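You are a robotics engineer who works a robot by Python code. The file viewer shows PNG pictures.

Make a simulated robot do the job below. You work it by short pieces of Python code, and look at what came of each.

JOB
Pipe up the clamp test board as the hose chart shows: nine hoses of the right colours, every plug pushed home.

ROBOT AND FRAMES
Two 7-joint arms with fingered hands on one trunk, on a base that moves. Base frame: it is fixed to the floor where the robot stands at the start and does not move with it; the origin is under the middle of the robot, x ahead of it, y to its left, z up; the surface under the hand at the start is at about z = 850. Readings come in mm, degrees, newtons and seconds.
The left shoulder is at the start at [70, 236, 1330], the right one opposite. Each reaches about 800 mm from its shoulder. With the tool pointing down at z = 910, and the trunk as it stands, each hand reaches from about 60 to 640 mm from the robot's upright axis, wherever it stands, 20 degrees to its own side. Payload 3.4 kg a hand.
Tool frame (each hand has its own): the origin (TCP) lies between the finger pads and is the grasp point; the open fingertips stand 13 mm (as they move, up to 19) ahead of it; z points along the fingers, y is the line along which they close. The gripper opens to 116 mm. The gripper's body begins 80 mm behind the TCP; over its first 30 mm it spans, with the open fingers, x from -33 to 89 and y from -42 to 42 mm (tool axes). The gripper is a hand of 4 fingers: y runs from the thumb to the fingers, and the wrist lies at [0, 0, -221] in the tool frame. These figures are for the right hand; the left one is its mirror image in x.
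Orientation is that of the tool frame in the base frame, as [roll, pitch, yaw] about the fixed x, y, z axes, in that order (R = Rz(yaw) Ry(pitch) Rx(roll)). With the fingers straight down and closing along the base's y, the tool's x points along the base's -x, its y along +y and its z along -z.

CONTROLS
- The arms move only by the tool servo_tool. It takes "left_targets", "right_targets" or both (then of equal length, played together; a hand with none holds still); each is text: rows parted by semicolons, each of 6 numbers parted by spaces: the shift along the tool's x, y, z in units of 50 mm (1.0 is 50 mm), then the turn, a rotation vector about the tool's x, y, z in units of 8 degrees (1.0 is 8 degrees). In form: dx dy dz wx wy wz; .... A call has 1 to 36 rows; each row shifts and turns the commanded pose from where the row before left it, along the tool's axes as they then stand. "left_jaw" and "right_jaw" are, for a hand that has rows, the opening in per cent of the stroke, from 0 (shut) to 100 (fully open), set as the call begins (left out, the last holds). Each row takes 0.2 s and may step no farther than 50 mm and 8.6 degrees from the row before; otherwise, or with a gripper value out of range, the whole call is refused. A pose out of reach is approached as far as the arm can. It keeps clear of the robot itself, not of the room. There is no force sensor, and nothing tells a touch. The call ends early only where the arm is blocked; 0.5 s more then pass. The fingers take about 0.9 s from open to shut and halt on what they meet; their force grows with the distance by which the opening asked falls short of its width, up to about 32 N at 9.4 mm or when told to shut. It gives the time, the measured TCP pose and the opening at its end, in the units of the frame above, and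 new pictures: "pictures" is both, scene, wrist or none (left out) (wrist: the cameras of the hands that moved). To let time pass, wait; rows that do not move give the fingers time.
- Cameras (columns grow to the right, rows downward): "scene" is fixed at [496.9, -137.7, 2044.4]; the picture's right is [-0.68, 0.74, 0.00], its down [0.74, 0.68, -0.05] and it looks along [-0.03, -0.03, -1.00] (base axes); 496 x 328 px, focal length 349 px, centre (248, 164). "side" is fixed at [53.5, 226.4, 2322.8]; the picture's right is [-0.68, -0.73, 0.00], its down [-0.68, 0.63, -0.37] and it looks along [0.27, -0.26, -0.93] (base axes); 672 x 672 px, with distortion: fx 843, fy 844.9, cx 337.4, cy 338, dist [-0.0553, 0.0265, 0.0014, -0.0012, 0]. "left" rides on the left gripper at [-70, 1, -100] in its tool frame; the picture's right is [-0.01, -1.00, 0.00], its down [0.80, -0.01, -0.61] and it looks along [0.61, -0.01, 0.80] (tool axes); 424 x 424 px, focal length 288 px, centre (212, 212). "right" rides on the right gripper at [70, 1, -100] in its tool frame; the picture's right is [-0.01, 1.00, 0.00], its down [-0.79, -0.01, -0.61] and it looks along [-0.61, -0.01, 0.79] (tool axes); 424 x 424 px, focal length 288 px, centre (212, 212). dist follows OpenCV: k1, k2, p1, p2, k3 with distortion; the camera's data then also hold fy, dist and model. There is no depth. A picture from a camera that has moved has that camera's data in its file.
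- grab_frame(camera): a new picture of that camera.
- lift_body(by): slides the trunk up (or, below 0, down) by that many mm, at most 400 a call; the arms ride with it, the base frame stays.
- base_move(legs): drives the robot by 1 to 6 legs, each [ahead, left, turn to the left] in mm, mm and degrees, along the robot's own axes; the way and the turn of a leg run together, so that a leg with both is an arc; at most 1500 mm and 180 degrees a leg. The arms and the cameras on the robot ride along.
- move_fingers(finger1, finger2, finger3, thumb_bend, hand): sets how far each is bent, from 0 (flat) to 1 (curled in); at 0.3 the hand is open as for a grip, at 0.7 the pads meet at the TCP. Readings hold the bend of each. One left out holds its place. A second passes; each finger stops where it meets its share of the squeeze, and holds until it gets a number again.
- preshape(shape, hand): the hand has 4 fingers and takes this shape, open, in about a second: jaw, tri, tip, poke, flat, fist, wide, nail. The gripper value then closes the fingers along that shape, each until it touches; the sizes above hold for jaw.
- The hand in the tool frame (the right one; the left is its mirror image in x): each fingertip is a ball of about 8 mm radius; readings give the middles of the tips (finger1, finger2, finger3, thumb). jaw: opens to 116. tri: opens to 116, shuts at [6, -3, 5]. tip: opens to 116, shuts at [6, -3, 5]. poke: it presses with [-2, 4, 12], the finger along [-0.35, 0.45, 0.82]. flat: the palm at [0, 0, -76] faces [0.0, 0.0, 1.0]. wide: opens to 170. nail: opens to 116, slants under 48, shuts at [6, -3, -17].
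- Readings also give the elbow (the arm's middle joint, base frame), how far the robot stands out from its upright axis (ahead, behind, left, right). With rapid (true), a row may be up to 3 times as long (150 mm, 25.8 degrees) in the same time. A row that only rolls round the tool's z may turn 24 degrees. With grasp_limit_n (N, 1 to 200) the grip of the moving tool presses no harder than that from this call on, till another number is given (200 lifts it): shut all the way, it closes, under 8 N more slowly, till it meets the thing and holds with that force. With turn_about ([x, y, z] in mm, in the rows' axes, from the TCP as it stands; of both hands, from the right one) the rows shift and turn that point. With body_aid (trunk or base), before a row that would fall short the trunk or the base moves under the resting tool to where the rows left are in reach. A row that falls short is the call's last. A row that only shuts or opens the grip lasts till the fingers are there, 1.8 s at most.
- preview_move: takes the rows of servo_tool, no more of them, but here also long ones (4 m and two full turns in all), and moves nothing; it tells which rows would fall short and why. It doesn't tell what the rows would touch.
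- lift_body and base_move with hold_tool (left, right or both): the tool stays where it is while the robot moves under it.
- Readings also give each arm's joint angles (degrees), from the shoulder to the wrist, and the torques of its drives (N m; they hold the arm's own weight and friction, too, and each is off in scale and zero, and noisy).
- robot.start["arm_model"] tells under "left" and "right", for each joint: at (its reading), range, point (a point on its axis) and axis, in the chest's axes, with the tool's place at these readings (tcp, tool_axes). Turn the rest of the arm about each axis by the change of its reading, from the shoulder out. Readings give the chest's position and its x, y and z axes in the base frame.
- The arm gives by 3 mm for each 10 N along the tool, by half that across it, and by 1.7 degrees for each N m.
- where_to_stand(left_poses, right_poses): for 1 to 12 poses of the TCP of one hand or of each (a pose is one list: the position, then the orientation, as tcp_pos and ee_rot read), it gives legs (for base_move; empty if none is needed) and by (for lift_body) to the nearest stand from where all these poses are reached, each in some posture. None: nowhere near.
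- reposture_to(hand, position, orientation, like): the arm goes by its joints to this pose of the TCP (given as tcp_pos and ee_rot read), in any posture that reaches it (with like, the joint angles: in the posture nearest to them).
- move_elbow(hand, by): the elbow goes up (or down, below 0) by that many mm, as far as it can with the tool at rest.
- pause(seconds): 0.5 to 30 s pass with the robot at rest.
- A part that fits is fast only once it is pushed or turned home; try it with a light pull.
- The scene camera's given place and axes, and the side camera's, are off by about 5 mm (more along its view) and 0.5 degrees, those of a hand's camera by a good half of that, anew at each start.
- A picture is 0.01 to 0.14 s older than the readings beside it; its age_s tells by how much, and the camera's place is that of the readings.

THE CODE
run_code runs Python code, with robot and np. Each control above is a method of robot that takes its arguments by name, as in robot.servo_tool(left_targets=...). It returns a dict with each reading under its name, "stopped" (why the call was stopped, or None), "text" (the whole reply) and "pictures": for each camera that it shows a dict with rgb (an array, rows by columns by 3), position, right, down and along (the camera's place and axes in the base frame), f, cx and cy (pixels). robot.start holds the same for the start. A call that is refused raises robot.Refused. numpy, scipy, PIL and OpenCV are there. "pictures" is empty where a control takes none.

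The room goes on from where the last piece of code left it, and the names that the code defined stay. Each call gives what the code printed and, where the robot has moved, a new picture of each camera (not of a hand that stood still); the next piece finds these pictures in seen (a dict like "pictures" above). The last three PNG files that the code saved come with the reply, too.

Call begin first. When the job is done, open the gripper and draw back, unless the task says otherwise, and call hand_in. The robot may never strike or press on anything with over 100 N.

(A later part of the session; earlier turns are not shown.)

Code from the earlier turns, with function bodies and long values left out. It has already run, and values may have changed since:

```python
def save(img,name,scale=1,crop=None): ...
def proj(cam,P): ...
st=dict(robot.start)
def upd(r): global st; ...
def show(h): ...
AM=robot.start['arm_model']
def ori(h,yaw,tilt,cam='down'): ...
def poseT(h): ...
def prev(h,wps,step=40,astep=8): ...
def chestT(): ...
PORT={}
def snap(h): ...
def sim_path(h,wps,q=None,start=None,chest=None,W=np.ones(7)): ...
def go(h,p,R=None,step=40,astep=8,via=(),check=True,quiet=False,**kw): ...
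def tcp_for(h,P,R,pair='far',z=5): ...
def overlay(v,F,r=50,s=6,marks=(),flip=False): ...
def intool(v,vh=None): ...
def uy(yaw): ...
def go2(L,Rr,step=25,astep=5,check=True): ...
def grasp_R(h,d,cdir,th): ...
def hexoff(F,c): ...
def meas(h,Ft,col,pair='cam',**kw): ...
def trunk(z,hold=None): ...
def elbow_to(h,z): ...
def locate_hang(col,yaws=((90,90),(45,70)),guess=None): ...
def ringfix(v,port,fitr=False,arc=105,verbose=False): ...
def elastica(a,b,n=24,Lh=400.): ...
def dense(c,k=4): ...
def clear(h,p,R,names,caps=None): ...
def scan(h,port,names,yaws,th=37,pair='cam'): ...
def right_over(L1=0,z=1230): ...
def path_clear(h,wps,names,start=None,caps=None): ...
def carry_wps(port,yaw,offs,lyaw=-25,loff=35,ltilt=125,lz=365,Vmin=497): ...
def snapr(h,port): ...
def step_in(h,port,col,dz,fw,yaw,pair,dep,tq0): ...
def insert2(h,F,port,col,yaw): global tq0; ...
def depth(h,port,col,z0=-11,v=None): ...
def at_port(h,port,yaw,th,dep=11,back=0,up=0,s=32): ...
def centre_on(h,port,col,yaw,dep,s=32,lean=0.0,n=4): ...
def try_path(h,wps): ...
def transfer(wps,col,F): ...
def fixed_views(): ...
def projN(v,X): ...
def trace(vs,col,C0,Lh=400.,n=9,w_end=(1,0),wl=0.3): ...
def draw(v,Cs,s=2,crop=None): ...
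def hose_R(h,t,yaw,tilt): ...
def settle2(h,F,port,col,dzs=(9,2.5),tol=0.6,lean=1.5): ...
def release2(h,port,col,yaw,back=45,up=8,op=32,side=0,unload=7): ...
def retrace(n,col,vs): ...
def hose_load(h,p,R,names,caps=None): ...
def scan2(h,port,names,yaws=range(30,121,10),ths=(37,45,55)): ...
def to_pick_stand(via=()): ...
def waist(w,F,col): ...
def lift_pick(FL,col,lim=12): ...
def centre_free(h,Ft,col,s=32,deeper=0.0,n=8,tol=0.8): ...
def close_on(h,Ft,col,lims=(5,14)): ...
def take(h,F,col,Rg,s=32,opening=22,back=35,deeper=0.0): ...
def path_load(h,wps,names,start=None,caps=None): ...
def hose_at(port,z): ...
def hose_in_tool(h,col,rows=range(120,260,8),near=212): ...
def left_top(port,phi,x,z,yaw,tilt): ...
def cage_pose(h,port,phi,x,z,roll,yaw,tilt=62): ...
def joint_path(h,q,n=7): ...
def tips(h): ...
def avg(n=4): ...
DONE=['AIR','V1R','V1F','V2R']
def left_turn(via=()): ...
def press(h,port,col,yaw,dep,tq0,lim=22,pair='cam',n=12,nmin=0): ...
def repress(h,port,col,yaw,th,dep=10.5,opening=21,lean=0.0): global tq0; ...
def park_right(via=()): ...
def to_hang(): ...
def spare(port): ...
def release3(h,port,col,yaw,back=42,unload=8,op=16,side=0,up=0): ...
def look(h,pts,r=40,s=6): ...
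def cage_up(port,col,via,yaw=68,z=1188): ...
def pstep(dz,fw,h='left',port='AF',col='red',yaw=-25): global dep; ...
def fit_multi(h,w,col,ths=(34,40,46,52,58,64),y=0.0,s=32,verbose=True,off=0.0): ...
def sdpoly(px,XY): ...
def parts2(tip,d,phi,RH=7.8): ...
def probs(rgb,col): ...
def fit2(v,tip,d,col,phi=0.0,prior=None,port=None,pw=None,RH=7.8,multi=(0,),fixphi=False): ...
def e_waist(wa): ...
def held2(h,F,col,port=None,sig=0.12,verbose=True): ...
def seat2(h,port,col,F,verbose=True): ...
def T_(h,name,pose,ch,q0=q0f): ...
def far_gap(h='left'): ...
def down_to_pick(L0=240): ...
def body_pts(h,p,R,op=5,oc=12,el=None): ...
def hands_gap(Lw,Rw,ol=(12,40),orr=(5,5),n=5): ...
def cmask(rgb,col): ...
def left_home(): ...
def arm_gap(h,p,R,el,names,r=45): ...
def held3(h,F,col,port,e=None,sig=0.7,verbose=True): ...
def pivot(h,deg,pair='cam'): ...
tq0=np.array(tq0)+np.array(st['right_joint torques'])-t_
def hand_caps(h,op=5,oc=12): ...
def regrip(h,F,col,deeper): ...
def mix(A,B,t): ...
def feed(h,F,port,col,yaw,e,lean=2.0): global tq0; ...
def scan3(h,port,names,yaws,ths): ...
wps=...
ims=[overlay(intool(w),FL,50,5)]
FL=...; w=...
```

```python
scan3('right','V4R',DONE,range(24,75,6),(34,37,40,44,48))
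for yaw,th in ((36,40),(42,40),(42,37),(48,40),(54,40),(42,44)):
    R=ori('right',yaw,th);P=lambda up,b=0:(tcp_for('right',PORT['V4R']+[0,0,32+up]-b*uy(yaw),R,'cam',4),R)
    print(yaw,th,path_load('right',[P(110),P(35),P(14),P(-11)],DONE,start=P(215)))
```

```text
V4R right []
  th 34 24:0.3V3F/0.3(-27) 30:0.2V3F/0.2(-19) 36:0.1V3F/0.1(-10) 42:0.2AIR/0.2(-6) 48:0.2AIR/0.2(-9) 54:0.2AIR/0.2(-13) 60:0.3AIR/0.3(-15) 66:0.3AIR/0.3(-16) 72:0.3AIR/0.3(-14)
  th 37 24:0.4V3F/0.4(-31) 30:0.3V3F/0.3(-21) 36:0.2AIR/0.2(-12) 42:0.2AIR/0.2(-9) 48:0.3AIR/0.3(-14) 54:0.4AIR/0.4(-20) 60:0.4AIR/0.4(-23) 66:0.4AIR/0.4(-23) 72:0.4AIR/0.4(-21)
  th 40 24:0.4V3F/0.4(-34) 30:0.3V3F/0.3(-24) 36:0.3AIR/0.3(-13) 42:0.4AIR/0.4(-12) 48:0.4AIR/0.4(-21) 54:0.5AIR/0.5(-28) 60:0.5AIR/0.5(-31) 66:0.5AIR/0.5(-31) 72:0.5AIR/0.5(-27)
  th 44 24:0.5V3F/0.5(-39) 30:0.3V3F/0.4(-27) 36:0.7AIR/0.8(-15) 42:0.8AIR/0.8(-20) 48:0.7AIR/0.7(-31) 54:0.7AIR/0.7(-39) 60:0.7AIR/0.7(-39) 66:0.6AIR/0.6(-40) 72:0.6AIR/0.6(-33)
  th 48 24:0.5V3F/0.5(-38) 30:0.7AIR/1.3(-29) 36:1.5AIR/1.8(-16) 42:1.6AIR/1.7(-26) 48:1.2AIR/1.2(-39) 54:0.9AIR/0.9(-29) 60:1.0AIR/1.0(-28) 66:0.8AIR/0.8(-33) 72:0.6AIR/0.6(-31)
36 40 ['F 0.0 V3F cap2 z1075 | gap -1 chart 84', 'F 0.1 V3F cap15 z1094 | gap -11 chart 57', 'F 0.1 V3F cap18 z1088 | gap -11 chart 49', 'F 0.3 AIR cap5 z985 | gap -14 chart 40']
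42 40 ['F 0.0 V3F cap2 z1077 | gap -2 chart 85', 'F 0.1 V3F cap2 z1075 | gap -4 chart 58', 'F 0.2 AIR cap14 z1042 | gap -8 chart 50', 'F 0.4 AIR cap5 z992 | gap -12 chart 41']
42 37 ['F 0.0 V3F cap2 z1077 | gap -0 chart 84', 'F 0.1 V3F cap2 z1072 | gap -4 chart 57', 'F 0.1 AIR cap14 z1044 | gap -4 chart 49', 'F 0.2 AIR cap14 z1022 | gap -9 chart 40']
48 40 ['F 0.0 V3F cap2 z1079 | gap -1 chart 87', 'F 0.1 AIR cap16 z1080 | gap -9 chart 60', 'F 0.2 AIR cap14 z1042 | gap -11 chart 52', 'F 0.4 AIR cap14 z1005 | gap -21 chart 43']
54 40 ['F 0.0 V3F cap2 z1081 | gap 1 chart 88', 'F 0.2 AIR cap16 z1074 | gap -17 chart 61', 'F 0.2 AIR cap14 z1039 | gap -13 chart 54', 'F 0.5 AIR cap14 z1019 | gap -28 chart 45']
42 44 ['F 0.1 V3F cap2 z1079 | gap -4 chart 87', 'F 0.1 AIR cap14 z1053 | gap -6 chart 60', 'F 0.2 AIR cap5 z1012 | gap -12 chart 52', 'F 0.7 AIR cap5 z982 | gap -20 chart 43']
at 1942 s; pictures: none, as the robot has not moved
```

```python
go('right',[440,-420,1200],ori('right',30,45));right_over();elbow_to('right',1285);show('right')
upd(robot.pause(seconds=3))
F,vs=locate_hang('blue',yaws=((40,80),(80,80)))
save(np.hstack([overlay(v,F,50,5) for v in vs]),'p.png');show('right')
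```

```text
right T [ 448.7    3.1 1232.3] x [-0.33, -0.71, -0.62] z [0.26, 0.56, -0.79] w 44.5 q [38.5, 14.1, -40.7, 118.9, -131.8, 94.1, 89.4] elb [ 264.4 -326.4 1218.9]
right T [ 447.7    2.4 1233.4] x [-0.33, -0.71, -0.62] z [0.26, 0.56, -0.78] w 44.6 q [54.6, 27.5, -56.5, 119.0, -119.6, 79.0, 100.2] elb [ 295.7 -381.9 1280.4]
  left at [ 475.7  168.7 1591. ] chest [  15.1  -39.9 1416.9]
  left at [ 476.   168.3 1591.2] chest [  15.1  -38.9 1415.4]
hang [ 480.5  165.5 1128.6] [-0.4 -0.2  0.9] [0.032, 0.0, -1.0] [1.14, 1.1]
right T [ 468.7   97.7 1184.9] x [-0.14, -0.77, -0.62] z [0.11, 0.61, -0.78] w 44.6 q [58.7, 11.4, -65.4, 93.9, -114.8, 69.4, 80.4] elb [ 319.3 -305.7 1281.2]
at 1959 s; pictures: scene, right, side, p.png
```

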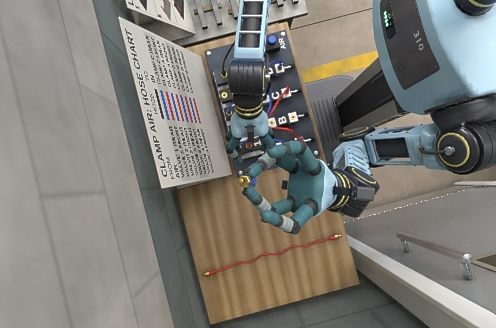

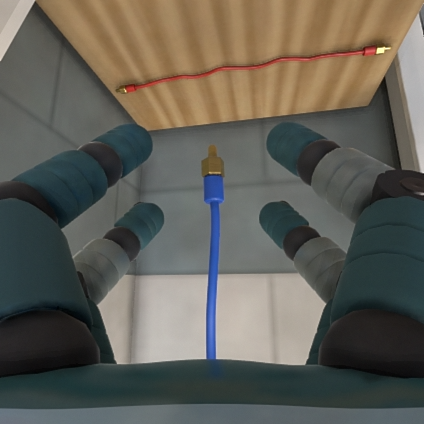

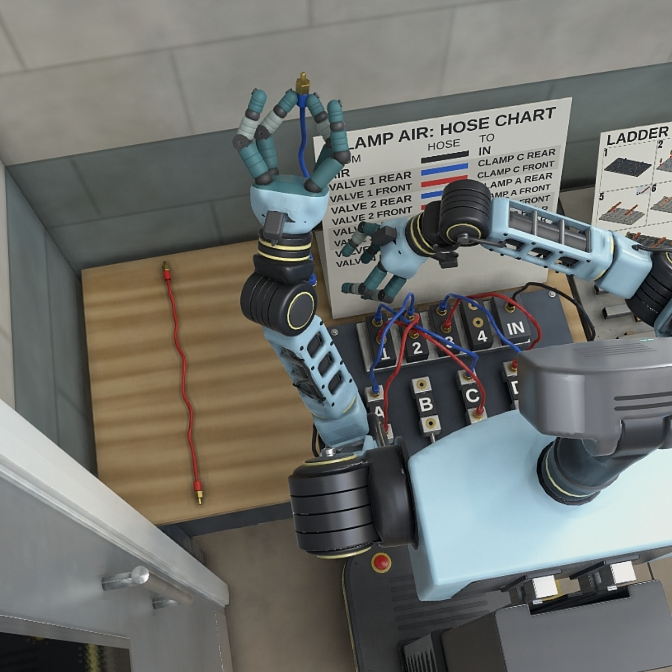

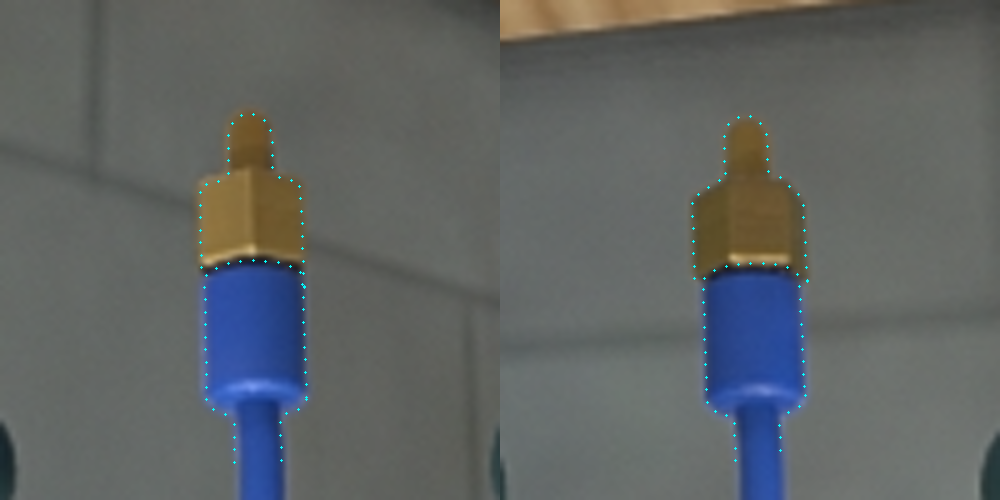

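```python
FR,ims=take('right',F,'blue',grasp_R('right',F['d'],-uy(62),39),deeper=0.3);show('right')
save(np.hstack(ims),'p.png');print(far_gap())
```

```text
along -0.5 toward cam -2.3 y -0.2  swing 1.2 [1.09]
  along -0.4 toward cam -1.6 y -0.8  swing 0.1 [1.1]
  along -0.2 toward cam 0.1 y -0.2  swing 0.3 [1.07]
  grip 5 [0.66, 0.71, 0.71, 0.68] [[18.8, 13.7, 5.1], [-19.2, 6.0, 4.2], [-17.8, -7.2, 4.2], [18.3, -11.3, 4.0]]
  in hand: s 31.8  beyond pads -0.7  y 0.8  th 40.2  side lean -1.0  width 5.1 sc [1.09]
     hex 23
     waist 12.8
  grip 14 [0.66, 0.72, 0.71, 0.67] [[19.2, 14.0, 3.2], [-19.6, 4.7, 3.2], [-19.3, -4.9, 3.5], [18.1, -9.6, 3.4]]
  in hand: s 32.1  beyond pads -1.1  y 0.5  th 39.4  side lean -2.2  width 6.3 sc [1.07]
     hex 22
     waist 12.3
right T [ 485.1  177.  1173.9] x [-0.35, -0.69, -0.64] z [0.32, 0.55, -0.77] w 6.3 q [59.4, -4.5, -70.7, 82.3, -135.9, 66.3, 104.8] elb [ 315.9 -232.8 1286.1]
22.3
at 1970 s; pictures: scene, right, side, p.png
```

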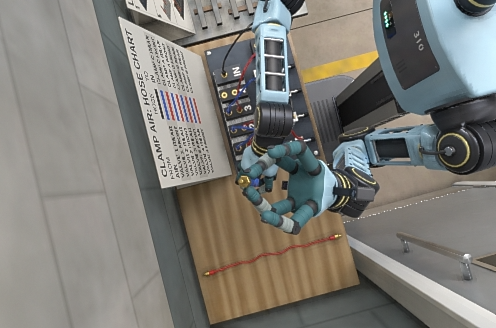

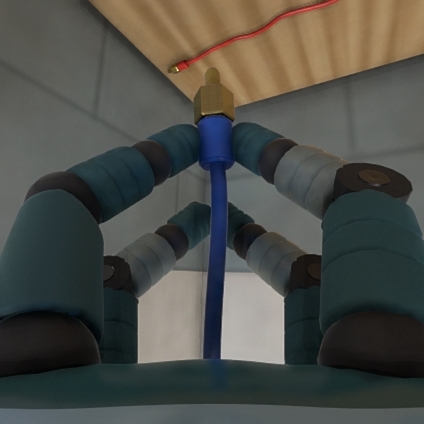

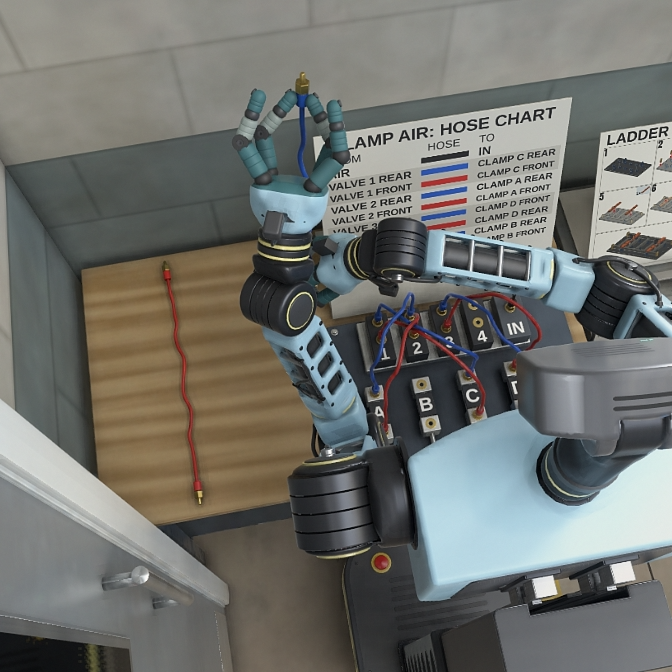

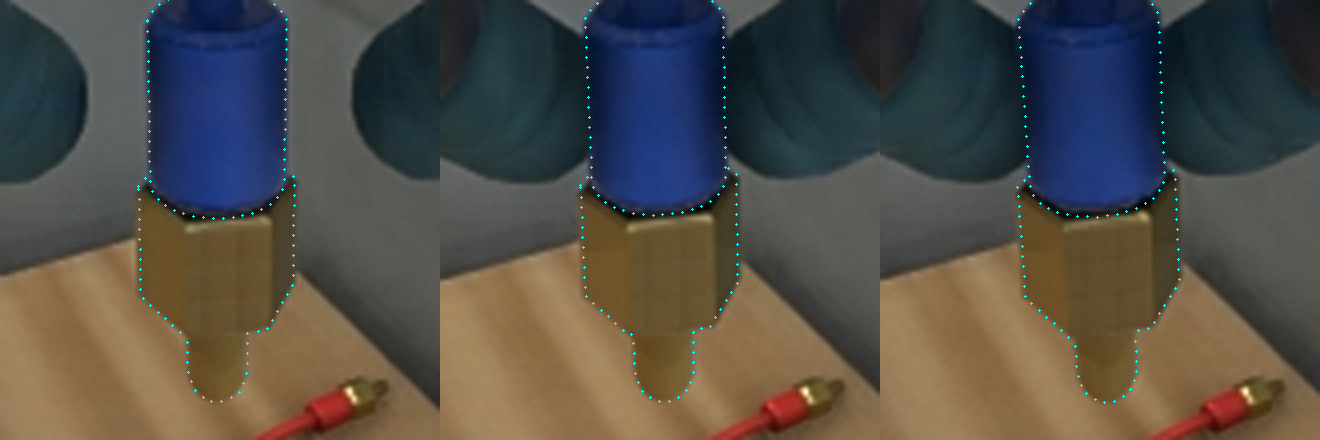

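```python
FR,ims=regrip('right',FR,'blue',-1.1);show('right')
save(np.hstack(ims),'p.png');print(far_gap())
```

```text
moved -0.6303318811546574
  grip 5 [0.66, 0.71, 0.71, 0.67] [[19.3, 14.0, 4.2], [-19.2, 5.5, 3.8], [-18.6, -5.5, 4.8], [18.1, -12.2, 4.6]]
  in hand: s 32.0  beyond pads 1.6  y -0.0  th 40.8  side lean -1.3  width 6.9 sc [1.08]
     hex 23
     waist 12.0
  grip 14 [0.67, 0.72, 0.71, 0.67] [[19.3, 12.5, 3.5], [-18.9, 6.0, 3.2], [-19.6, -5.1, 3.1], [18.0, -11.4, 4.8]]
  in hand: s 31.8  beyond pads 1.2  y -0.3  th 40.3  side lean -1.9  width 6.9 sc [1.09]
     hex 20
     waist 11.1
right T [ 486.1  175.8 1174.7] x [-0.35, -0.69, -0.64] z [0.32, 0.55, -0.77] w 6.9 q [59.3, -4.2, -70.7, 82.8, -135.9, 66.4, 104.9] elb [ 319.4 -232.  1285.9]
22.3
at 1975 s; pictures: scene, side, p.png
```

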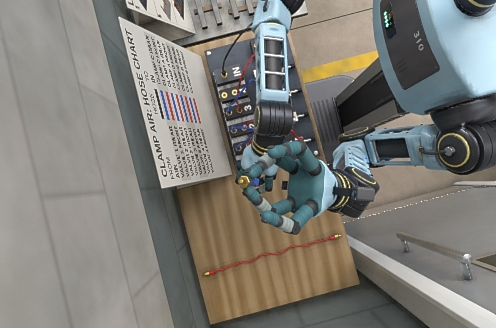

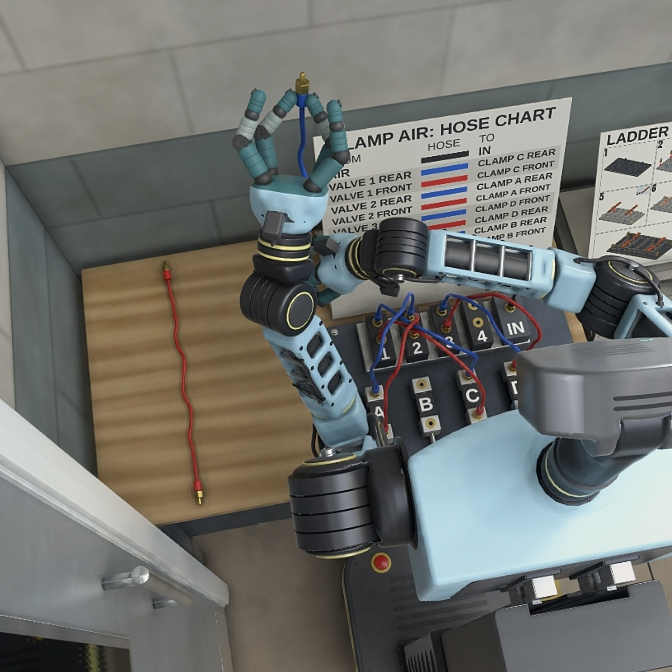

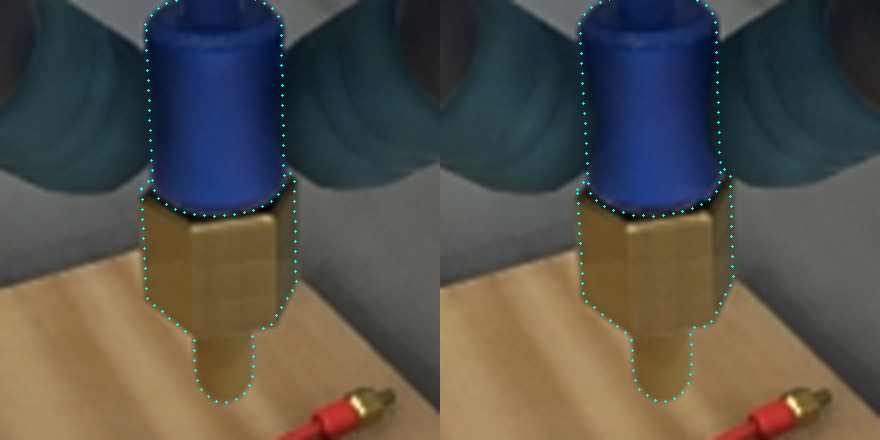

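```python
Lw,Rw=carry_wps('V4R',40,[(0,0,215,52),(0,0,110),(0,0,35),(0,0,14)],loff=25,Vmin=480,lz=378)
for l,r in zip(Lw,Rw): print(l[0],r[0])
print(path_load('right',Rw,DONE));print(hands_gap(Lw,Rw))
o=sim_path('left',Lw);print([np.round(e).astype(int).tolist() for q,e,_ in o][::5],np.round(o[-1][0]))
o=sim_path('right',Rw);print([np.round(e).astype(int).tolist() for q,e,_ in o][::5],np.round(o[-1][0]))
print(prev('left',Lw)[:300]); print(prev('right',Rw)[:300])
```

```text
[ 511.5  -97.  1565.7] [ 506.5 -122.  1172.7]
[ 512.9  -98.7 1460.7] [ 507.9 -123.7 1067.7]
[ 512.9  -98.7 1370.7] [ 507.9 -123.7  992.7]
[ 512.9  -98.7 1349.7] [ 507.9 -123.7  971.7]
['F 0.0  cap0 z0 | gap 75 chart 126', 'F 0.0 V3F cap2 z1079 | gap -1 chart 85', 'F 0.1 V3F cap2 z1079 | gap -4 chart 58', 'F 0.2 AIR cap14 z1042 | gap -11 chart 50']
[104, 123, 117, 117]
[[198, 139, 1171], [179, 90, 1179], [169, 80, 1181], [174, 76, 1185], [145, 78, 1174], [109, 99, 1159], [85, 115, 1152]] [ -5. -14. -31. 106. -13.  16.  87.]
[[319, -244, 1282], [310, -315, 1270], [288, -381, 1269], [254, -439, 1280], [223, -468, 1281], [207, -455, 1250], [198, -432, 1222]] [  28.   40.  -63.   97. -144.   38.  105.]
left hand would fall short: row 9, 10, 11, 12, 13, 14 (row 9: the arm would meet the other arm; short by 19.0 mm and 0.0 degrees; the last pose is in reach with the trunk moved by -200.0 mm; with body_aid the robot looks for a place from which the rows are in reach)
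left fingertips at the last pose,
every row is in reach
right fingertips at the last pose, as now bent (base frame): [[342.0, -369.0, 956.0], [371.0, -374.0, 982.0], [372.0, -384.0, 981.0], [346.0, -393.0, 956.0]]
at 1975 s; pictures: scene, side
```

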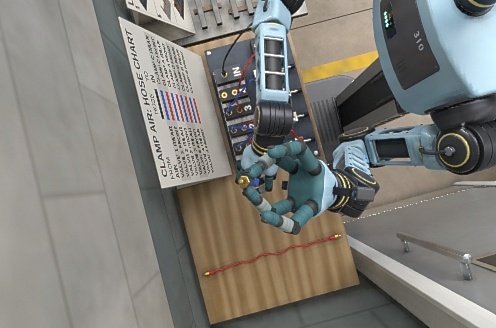

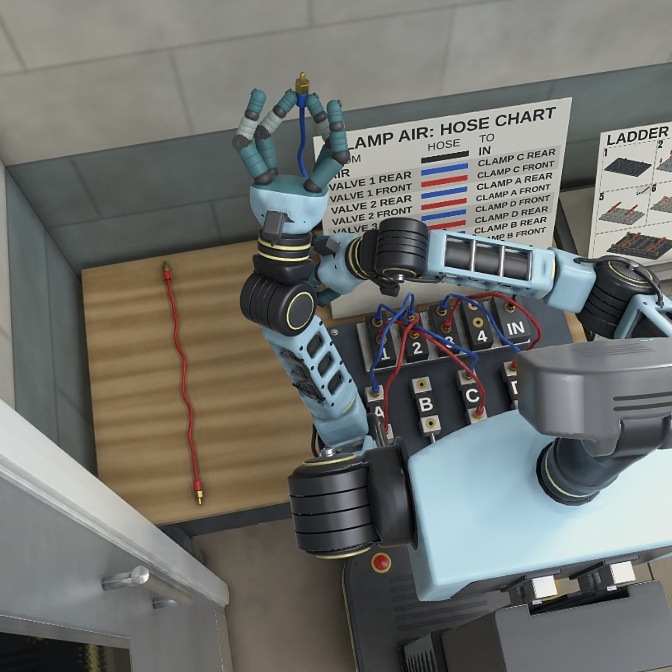

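```python
elbow_to('left',1195);show('left')
o=sim_path('left',Lw);print([np.round(e).astype(int).tolist() for q,e,_ in o][::5],np.round(o[-1][0]))
go2(Lw[:1],Rw[:1],step=18);show('left');show('right');print(far_gap())
w,FR=meas('right',FR,'blue','cam');print(waist(w,FR,'blue'))
```

```text
left T [ 476.1  169.  1591.2] x [0.64, -0.23, -0.73] z [0.69, -0.24, 0.68] w 64.6 q [15.5, 27.1, 1.5, 143.1, 2.9, -20.7, 125.2] elb [ 179.2  321.  1187.4]
[[189, 311, 1187], [218, 250, 1180], [229, 186, 1181], [226, 125, 1191], [174, 114, 1169], [106, 95, 1161], [64, 80, 1167]] [-10. -23. -25. 106. -47.  22. 113.]
left T [ 511.4 -101.8 1566.2] x [0.52, -0.24, -0.82] z [0.74, -0.35, 0.57] w 64.6 q [29.8, -10.3, -38.9, 119.9, -36.3, -31.1, 123.3] elb [ 237.2  127.3 1197.2]
right T [ 504.  -124.7 1171.6] x [-0.49, -0.58, -0.65] z [0.38, 0.53, -0.76] w 6.5 q [44.9, 50.2, -53.4, 118.2, -115.9, 61.0, 95.0] elb [ 226.6 -472.  1290.6]
22.3
  in hand: s 31.9  beyond pads 1.3  y -0.8  th 41.2  side lean -3.1  width 6.5 sc [1.05]
     hex 20
11.0
at 1981 s; pictures: scene, right, left, side
```

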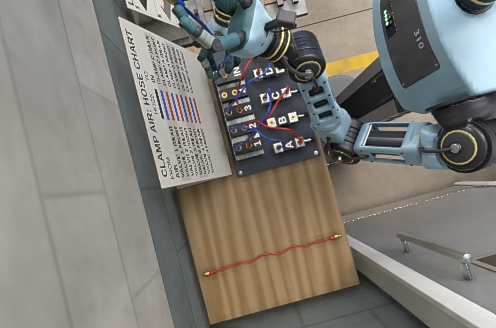

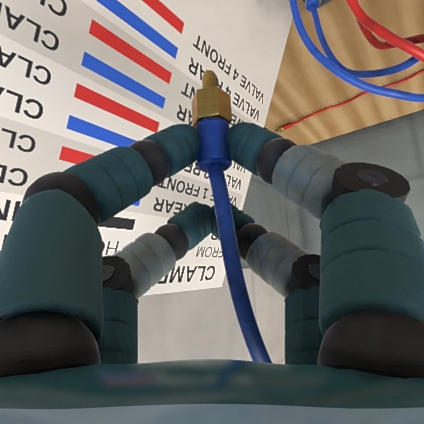

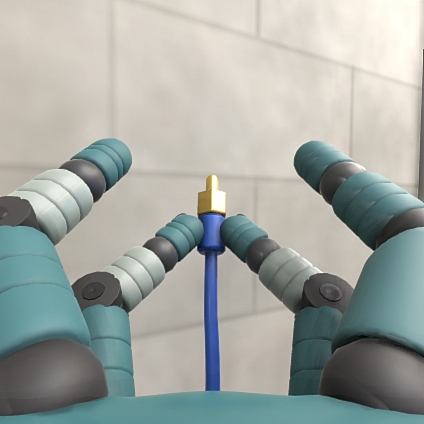

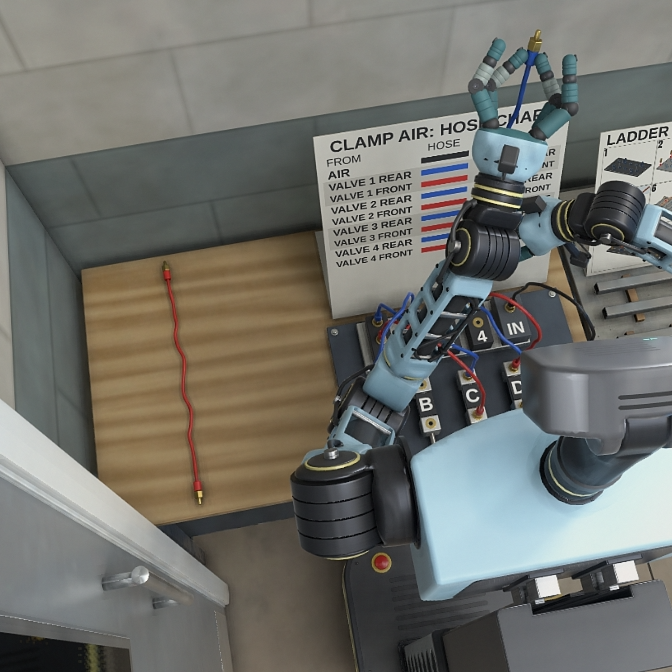

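```python
Lw,Rw=carry_wps('V4R',40,[(0,0,190),(0,0,110),(0,0,35),(0,0,14)],loff=25,Vmin=480,lz=378)
go2(Lw[:2],Rw[:2],step=14);show('left');show('right');print(far_gap())
w,FR=meas('right',FR,'blue','cam');print(waist(w,FR,'blue'))
```

```text
left T [ 513.8  -98.4 1460.9] x [0.52, -0.24, -0.82] z [0.74, -0.35, 0.57] w 64.6 q [11.0, -7.6, -38.5, 117.6, -68.1, -13.4, 149.9] elb [ 159.1  142.  1157.7]
right T [ 507.9 -123.7 1070. ] x [-0.6, -0.46, -0.65] z [0.48, 0.45, -0.75] w 6.5 q [34.4, 46.1, -59.6, 111.9, -137.7, 50.1, 109.5] elb [ 207.9 -458.5 1254.4]
22.3
  in hand: s 32.0  beyond pads 1.4  y -0.7  th 40.4  side lean -2.9  width 6.5 sc [1.08]
     hex 22
10.8
at 1984 s; pictures: scene, right, left, side
```

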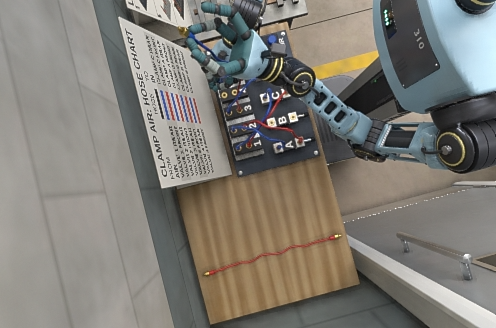

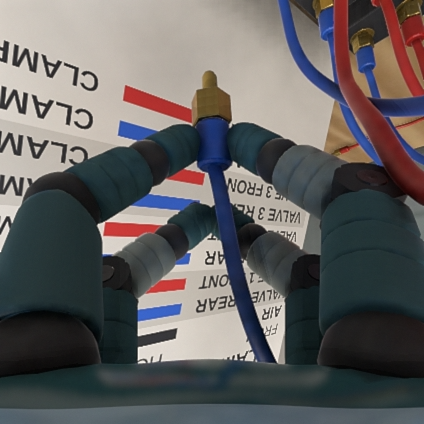

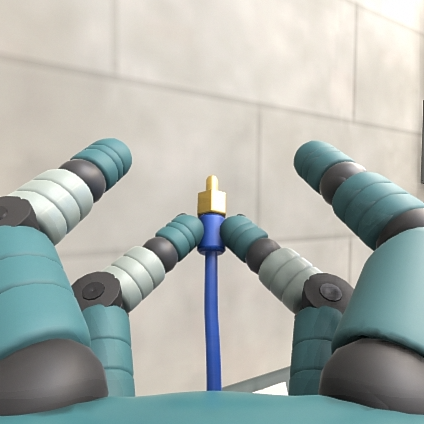

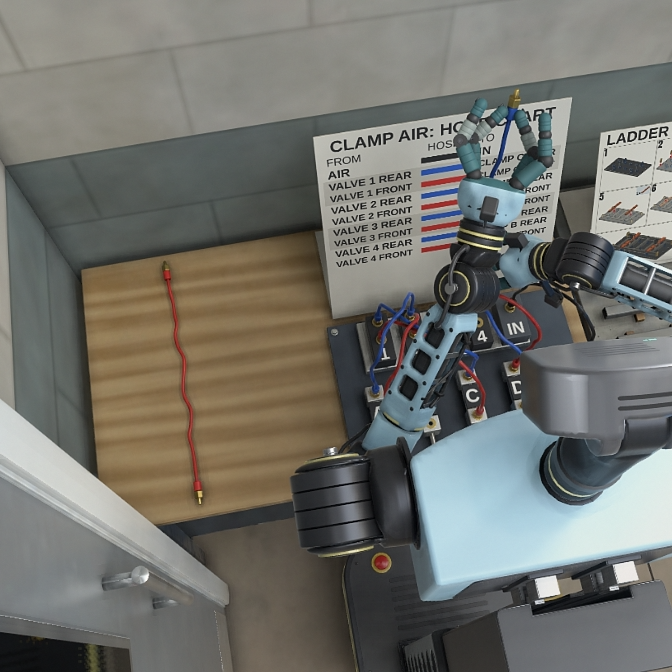

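```python
print(AM['left']['range'])
for lyaw,lt in ((-25,125),(-10,125),(-5,130),(-15,135),(0,120)):
    Lw,Rw=carry_wps('V4R',40,[(0,0,35),(0,0,14)],loff=25,Vmin=480,lz=378,lyaw=lyaw,ltilt=lt)
    o=sim_path('left',Lw);print(lyaw,lt,[np.round(q).astype(int).tolist() for q,e,_ in o][1::3],np.round(o[-1][1]),hands_gap(Lw,Rw))
```

```text
[[-66.0, 170.0], [-23.0, 147.0], [-147.0, 147.0], [2.0, 144.0], [-164.0, 164.0], [-115.0, 115.0], [-172.0, 172.0]]
-25 125 [[-4, -23, -30, 115, -82, 9, 150], [-10, -23, -26, 111, -64, 18, 128]] [  57.   77. 1170.] [120, 120]
-10 125 [[4, -13, -37, 114, -106, -11, 172], [15, 1, -51, 107, -102, -39, 172]] [ 192.  196. 1164.] [85, 85]
-5 130 [[10, -6, -42, 112, -103, -21, 172], [22, 3, -57, 102, -104, -51, 172]] [ 222.  193. 1179.] [61, 61]
-15 135 [[-9, -23, -28, 112, -68, 17, 128], [-10, -23, -24, 102, -37, 30, 95]] [  78.   77. 1169.] [74, 74]
0 120 [[0, -18, -37, 114, -108, -11, 172], [5, -12, -46, 106, -111, -35, 172]] [ 137.  129. 1155.] [75, 75]
at 1984 s; pictures: none, as the robot has not moved
```

```python
z0=chestT()[0][2];trunk(z0-40);show('right');v=snap('right');ims=[v['rgb']]
trunk(z0-75);show('left');show('right');print(far_gap(),chestT()[0])
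w,FR=meas('right',FR,'blue','cam');print(waist(w,FR,'blue'),'spare',spare('V4R'));ims.append(w['rgb'])
save(np.hstack(ims),'p.png',2)
```

```text
right T [ 508.7 -123.4 1029.4] x [-0.6, -0.46, -0.65] z [0.48, 0.45, -0.75] w 6.5 q [34.6, 46.3, -59.9, 112.0, -137.8, 49.9, 109.8] elb [ 208.2 -460.5 1213.4]
left T [ 514.3  -97.6 1384.9] x [0.52, -0.24, -0.82] z [0.74, -0.35, 0.57] w 64.6 q [11.1, -7.4, -38.6, 117.5, -68.7, -13.5, 150.7] elb [ 159.2  143.9 1085.8]
right T [ 507.1 -122.5  995.1] x [-0.6, -0.46, -0.65] z [0.48, 0.45, -0.75] w 6.5 q [34.6, 46.3, -59.9, 112.0, -137.8, 49.9, 109.8] elb [ 208.3 -456.7 1181.9]
22.3 [  15.   -42.1 1341.2]
  in hand: s 32.1  beyond pads 1.5  y -0.6  th 40.3  side lean -2.7  width 6.5 sc [1.1]
     hex 21
10.9 spare -22.589488089457177
at 1986 s; pictures: scene, right, left, side, p.png
```

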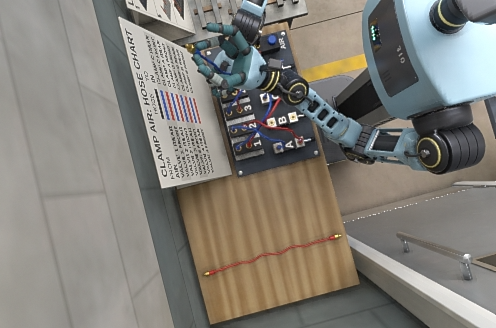

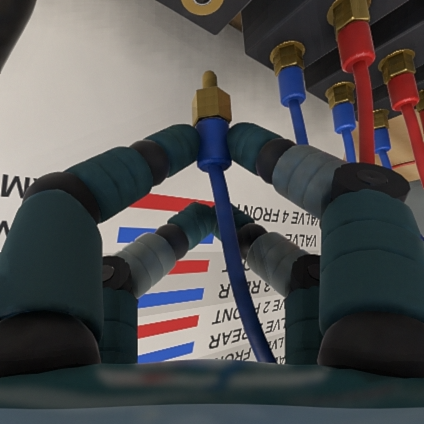

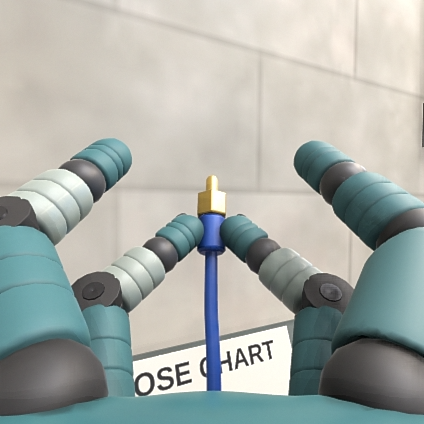

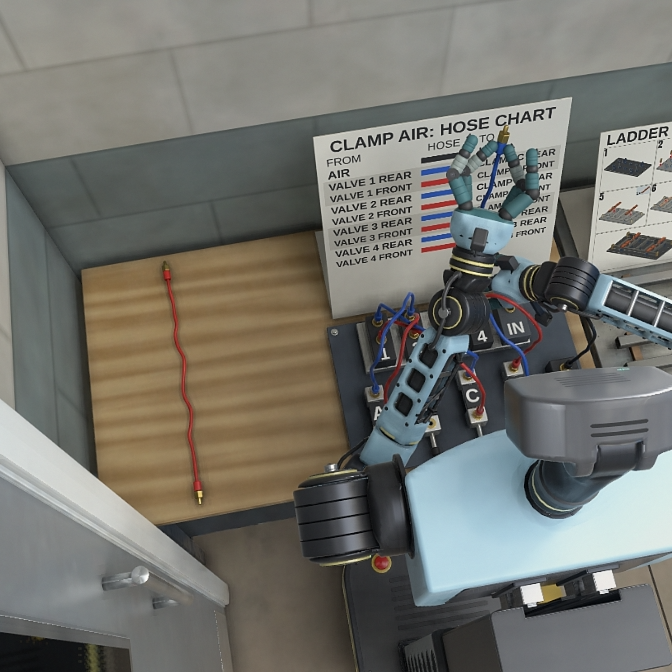

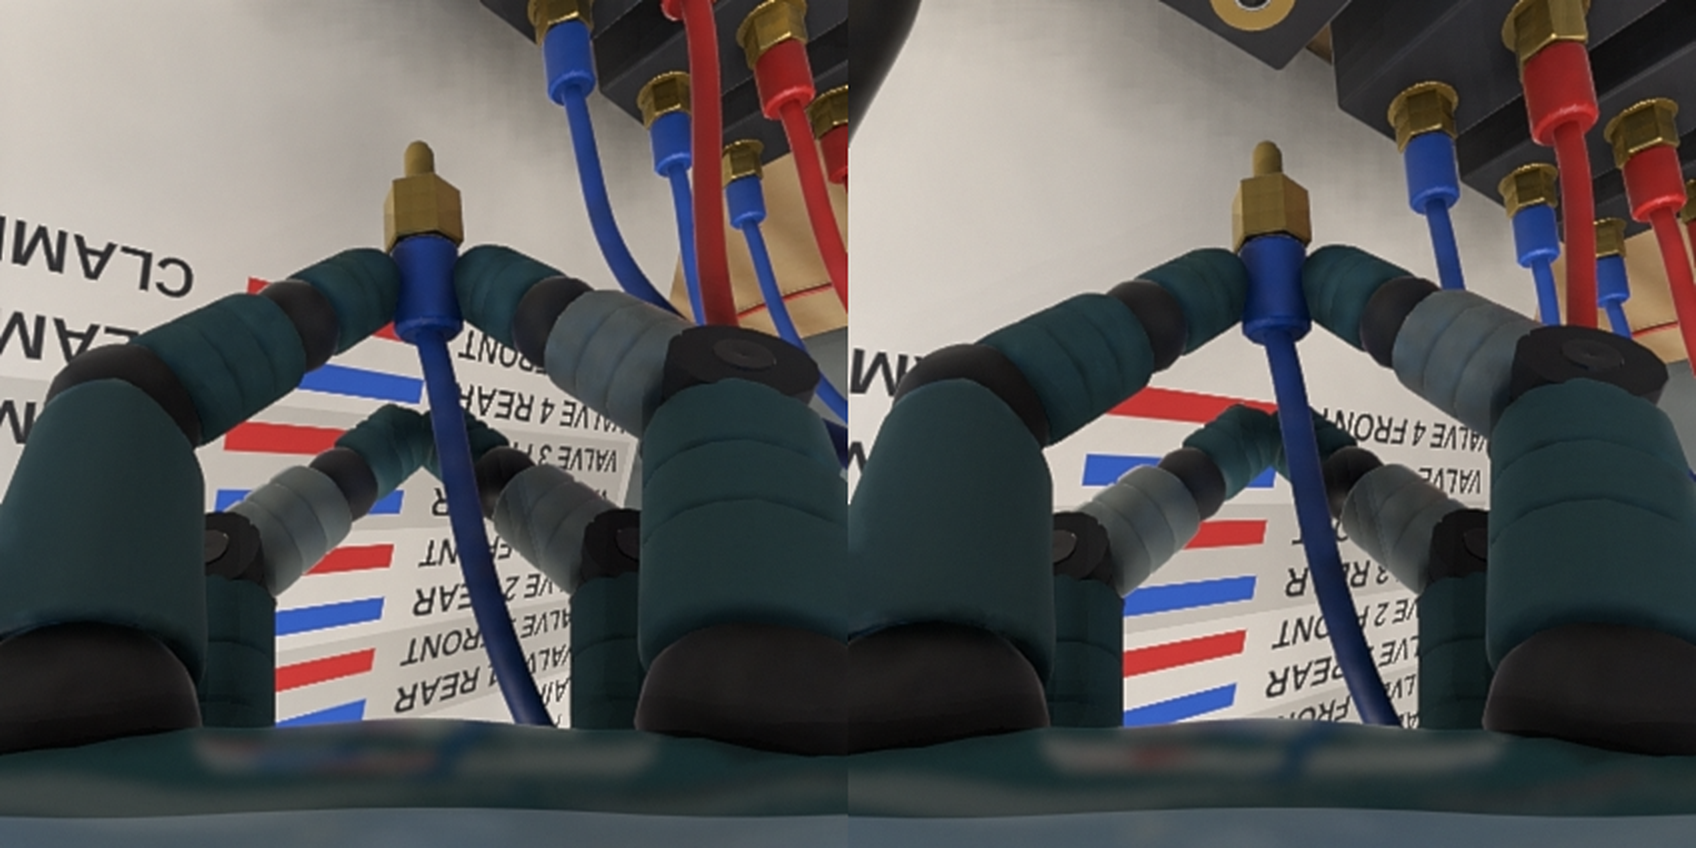

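```python
trunk(chestT()[0][2]-21);p,R=poseT('left');go('left',p+[0,0,-13],R,step=7);show('left');show('right');print('spare',spare('V4R'))
w,FR=meas('right',FR,'blue','cam');print(waist(w,FR,'blue'))
save(overlay(intool(w),FR,90,5,[proj(w,PORT['V4R'])],flip=True),'p.png')
```

```text
left T [ 514.4  -97.3 1351.4] x [0.52, -0.24, -0.82] z [0.74, -0.35, 0.57] w 64.6 q [9.2, -7.5, -38.1, 116.8, -76.8, -11.7, 158.1] elb [ 148.9  142.6 1061.6]
right T [ 508.  -123.4  972.1] x [-0.6, -0.46, -0.65] z [0.48, 0.45, -0.75] w 6.5 q [34.5, 46.2, -59.7, 112.0, -137.7, 50.0, 109.7] elb [ 207.  -452.  1156.6]
spare 10.506689389341375
  in hand: s 32.1  beyond pads 1.7  y -0.7  th 40.3  side lean -2.8  width 6.5 sc [1.13]
     hex 20
10.8
at 1989 s; pictures: scene, right, left, side, p.png
```

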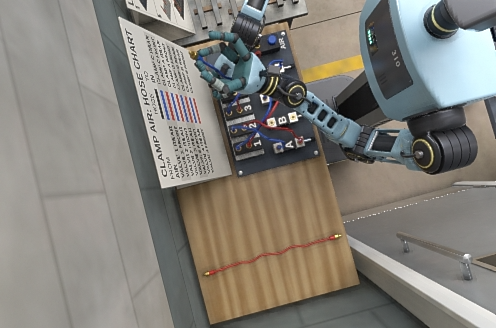

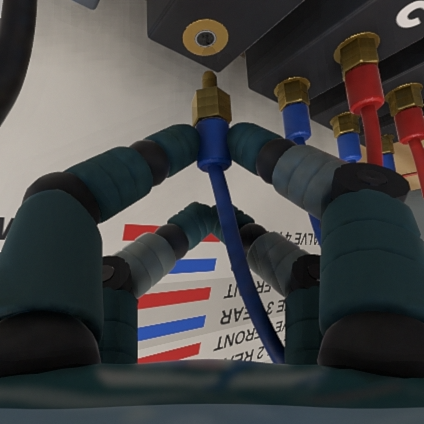

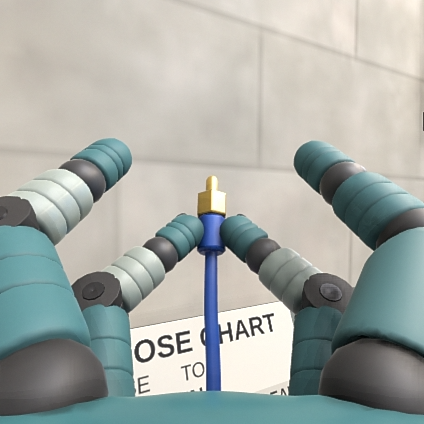

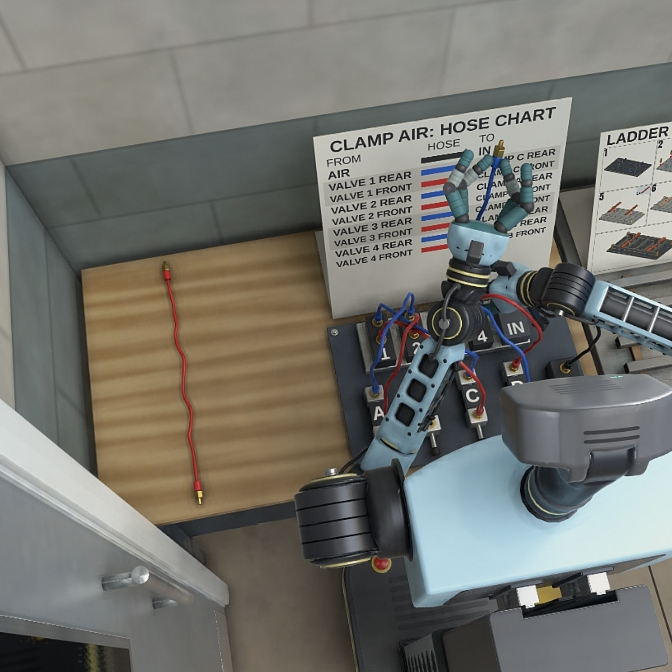

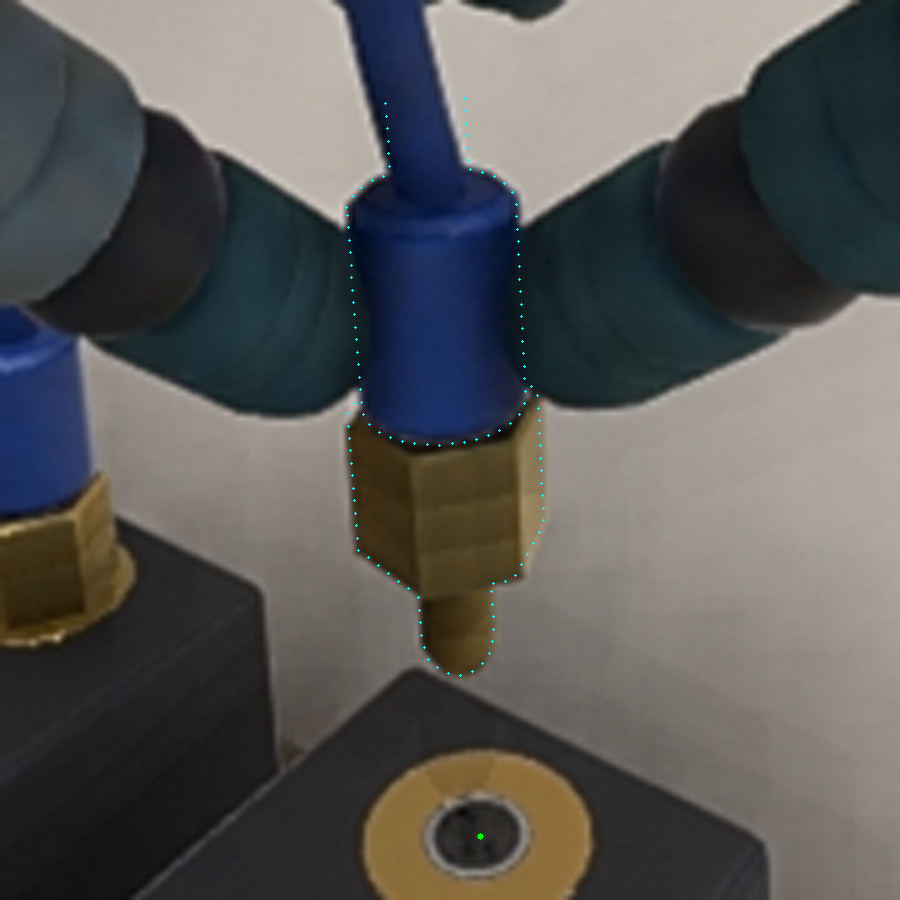

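```python
FR,dep,ims=feed('right',FR,'V4R','blue',40,e=0.7,lean=1.5)
save(np.hstack(ims[-4:]),'p.png')
```

```text
ring [-0.7 -0.4] tip-port [ 1.   1.7 15.4] lean [0.7 0.8]  in hand: s 31.9  beyond pads 1.2  y -0.7  th 40.0  side lean -2.9  width 6.5 sc [1.1]
ring [-0.3 -0.3] tip-port [-0.5  0.7  5.8] lean [0.3 0.2]  in hand: s 31.9  beyond pads 1.3  y -0.8  th 40.5  side lean -3.1  width 6.5 sc [1.14]
ring [-0.6 -0.9] tip-port [0.3 0.8 2.5] lean [0.5 0.9]  in hand: s 31.9  beyond pads 1.3  y -0.6  th 40.0  side lean -2.7  width 6.5 sc [1.13]
  depth -0.4 F [ 0.5  0.3 -0.1] gap 23.9   in hand: s 32.2  beyond pads 2.0  y -0.6  th 41.0  side lean -2.7  width 6.5 sc []
  depth 1.6 F [ 1.5  1.6 -0.8] gap 22.5   in hand: s 32.3  beyond pads 1.8  y -0.2  th 41.1  side lean -2.8  width 6.5 sc []
  depth 4.0 F [0.9 0.6 3.8] gap 22.5   in hand: s 32.1  beyond pads 2.0  y 0.2  th 40.8  side lean -2.3  width 6.5 sc []
  depth 6.0 F [3.6 1.5 3.7] gap 22.5   in hand: s 31.7  beyond pads 2.0  y -0.3  th 41.4  side lean -3.0  width 6.5 sc []
at 1993 s; pictures: scene, right, side, p.png
```

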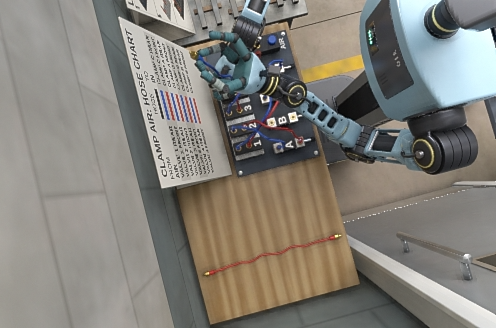

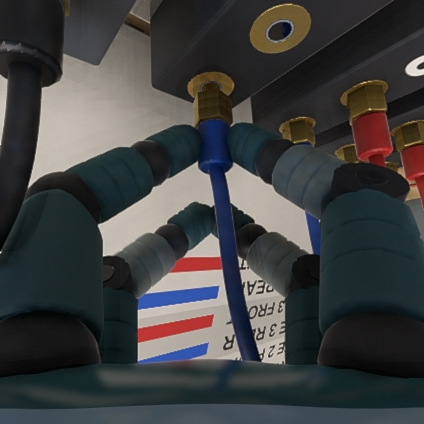

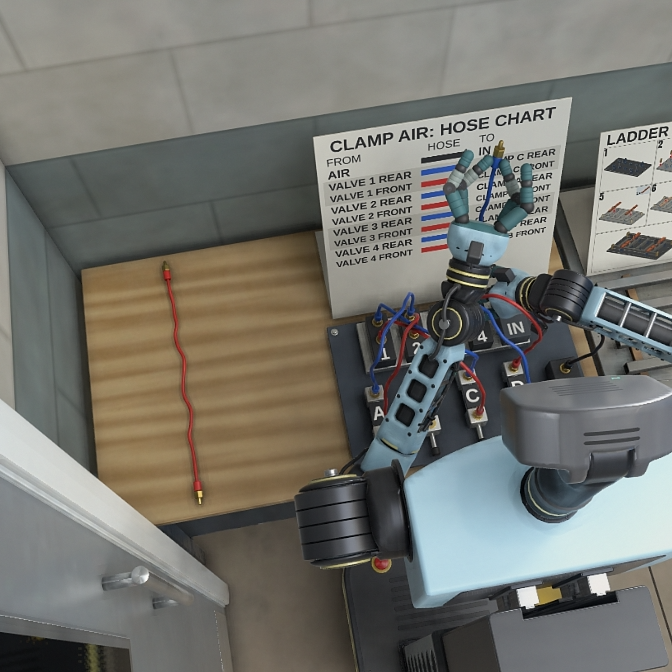

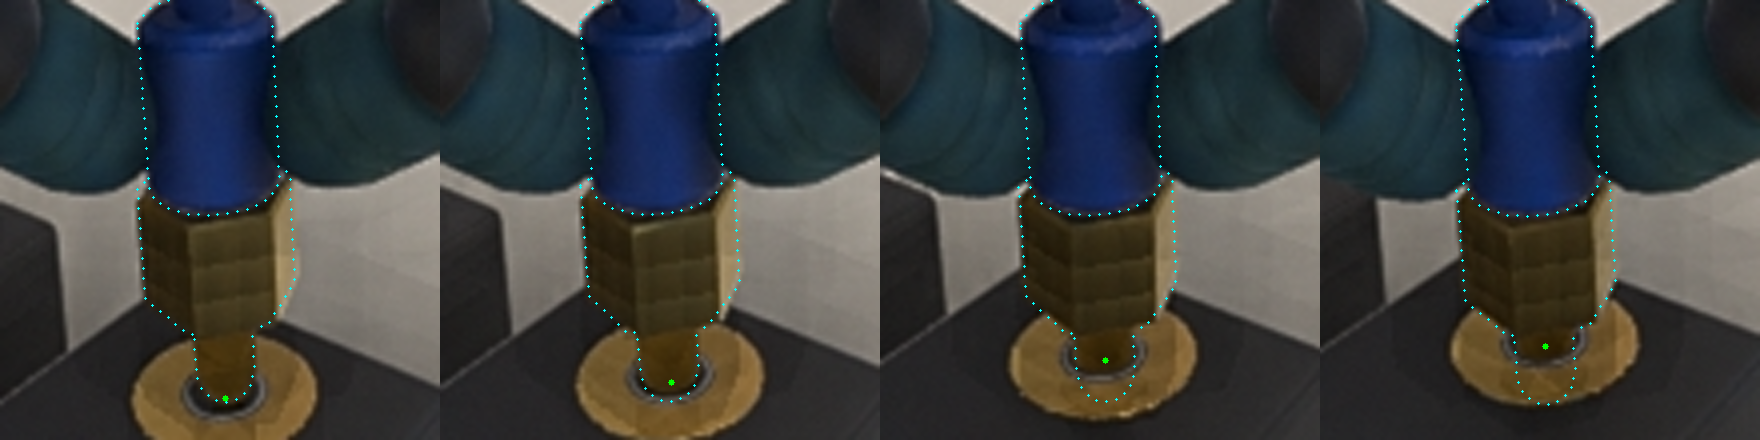

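```python
dep,ims=press('right','V4R','blue',40,dep,tq0)
save(np.hstack(ims[-4:]),'p.png');print(spare('V4R'),far_gap())
```

```text
depth 6.7 F [2.4 0.4 8.5] gap 21.4   in hand: s 31.2  beyond pads 2.2  y -0.7  th 41.4  side lean -4.2  width 6.8 sc []
  depth 7.4 F [5.1 2.8 8. ] gap 21.4   in hand: s 30.8  beyond pads 1.8  y -0.6  th 41.7  side lean -4.1  width 7.1 sc []
  depth 8.0 F [ 4.2  2.9 10.3] gap 22.1   in hand: s 31.1  beyond pads 1.9  y -0.3  th 41.5  side lean -3.8  width 7.1 sc []
  depth 11.2 F [6.3 4.  9.2] gap 21.0   in hand: s 30.2  beyond pads 2.4  y -0.5  th 41.6  side lean -4.0  width 7.1 sc []
  depth 11.3 F [ 4.6  1.2 13.5] gap 21.0   in hand: s 30.1  beyond pads 2.4  y -0.5  th 41.5  side lean -4.0  width 7.2 sc []
  depth 11.4 F [ 4.7  1.1 16.3] gap 21.0   in hand: s 29.7  beyond pads 1.7  y -0.4  th 41.8  side lean -4.2  width 7.4 sc []
9.860125556682704 22.3
at 1998 s; pictures: scene, right, side, p.png
```

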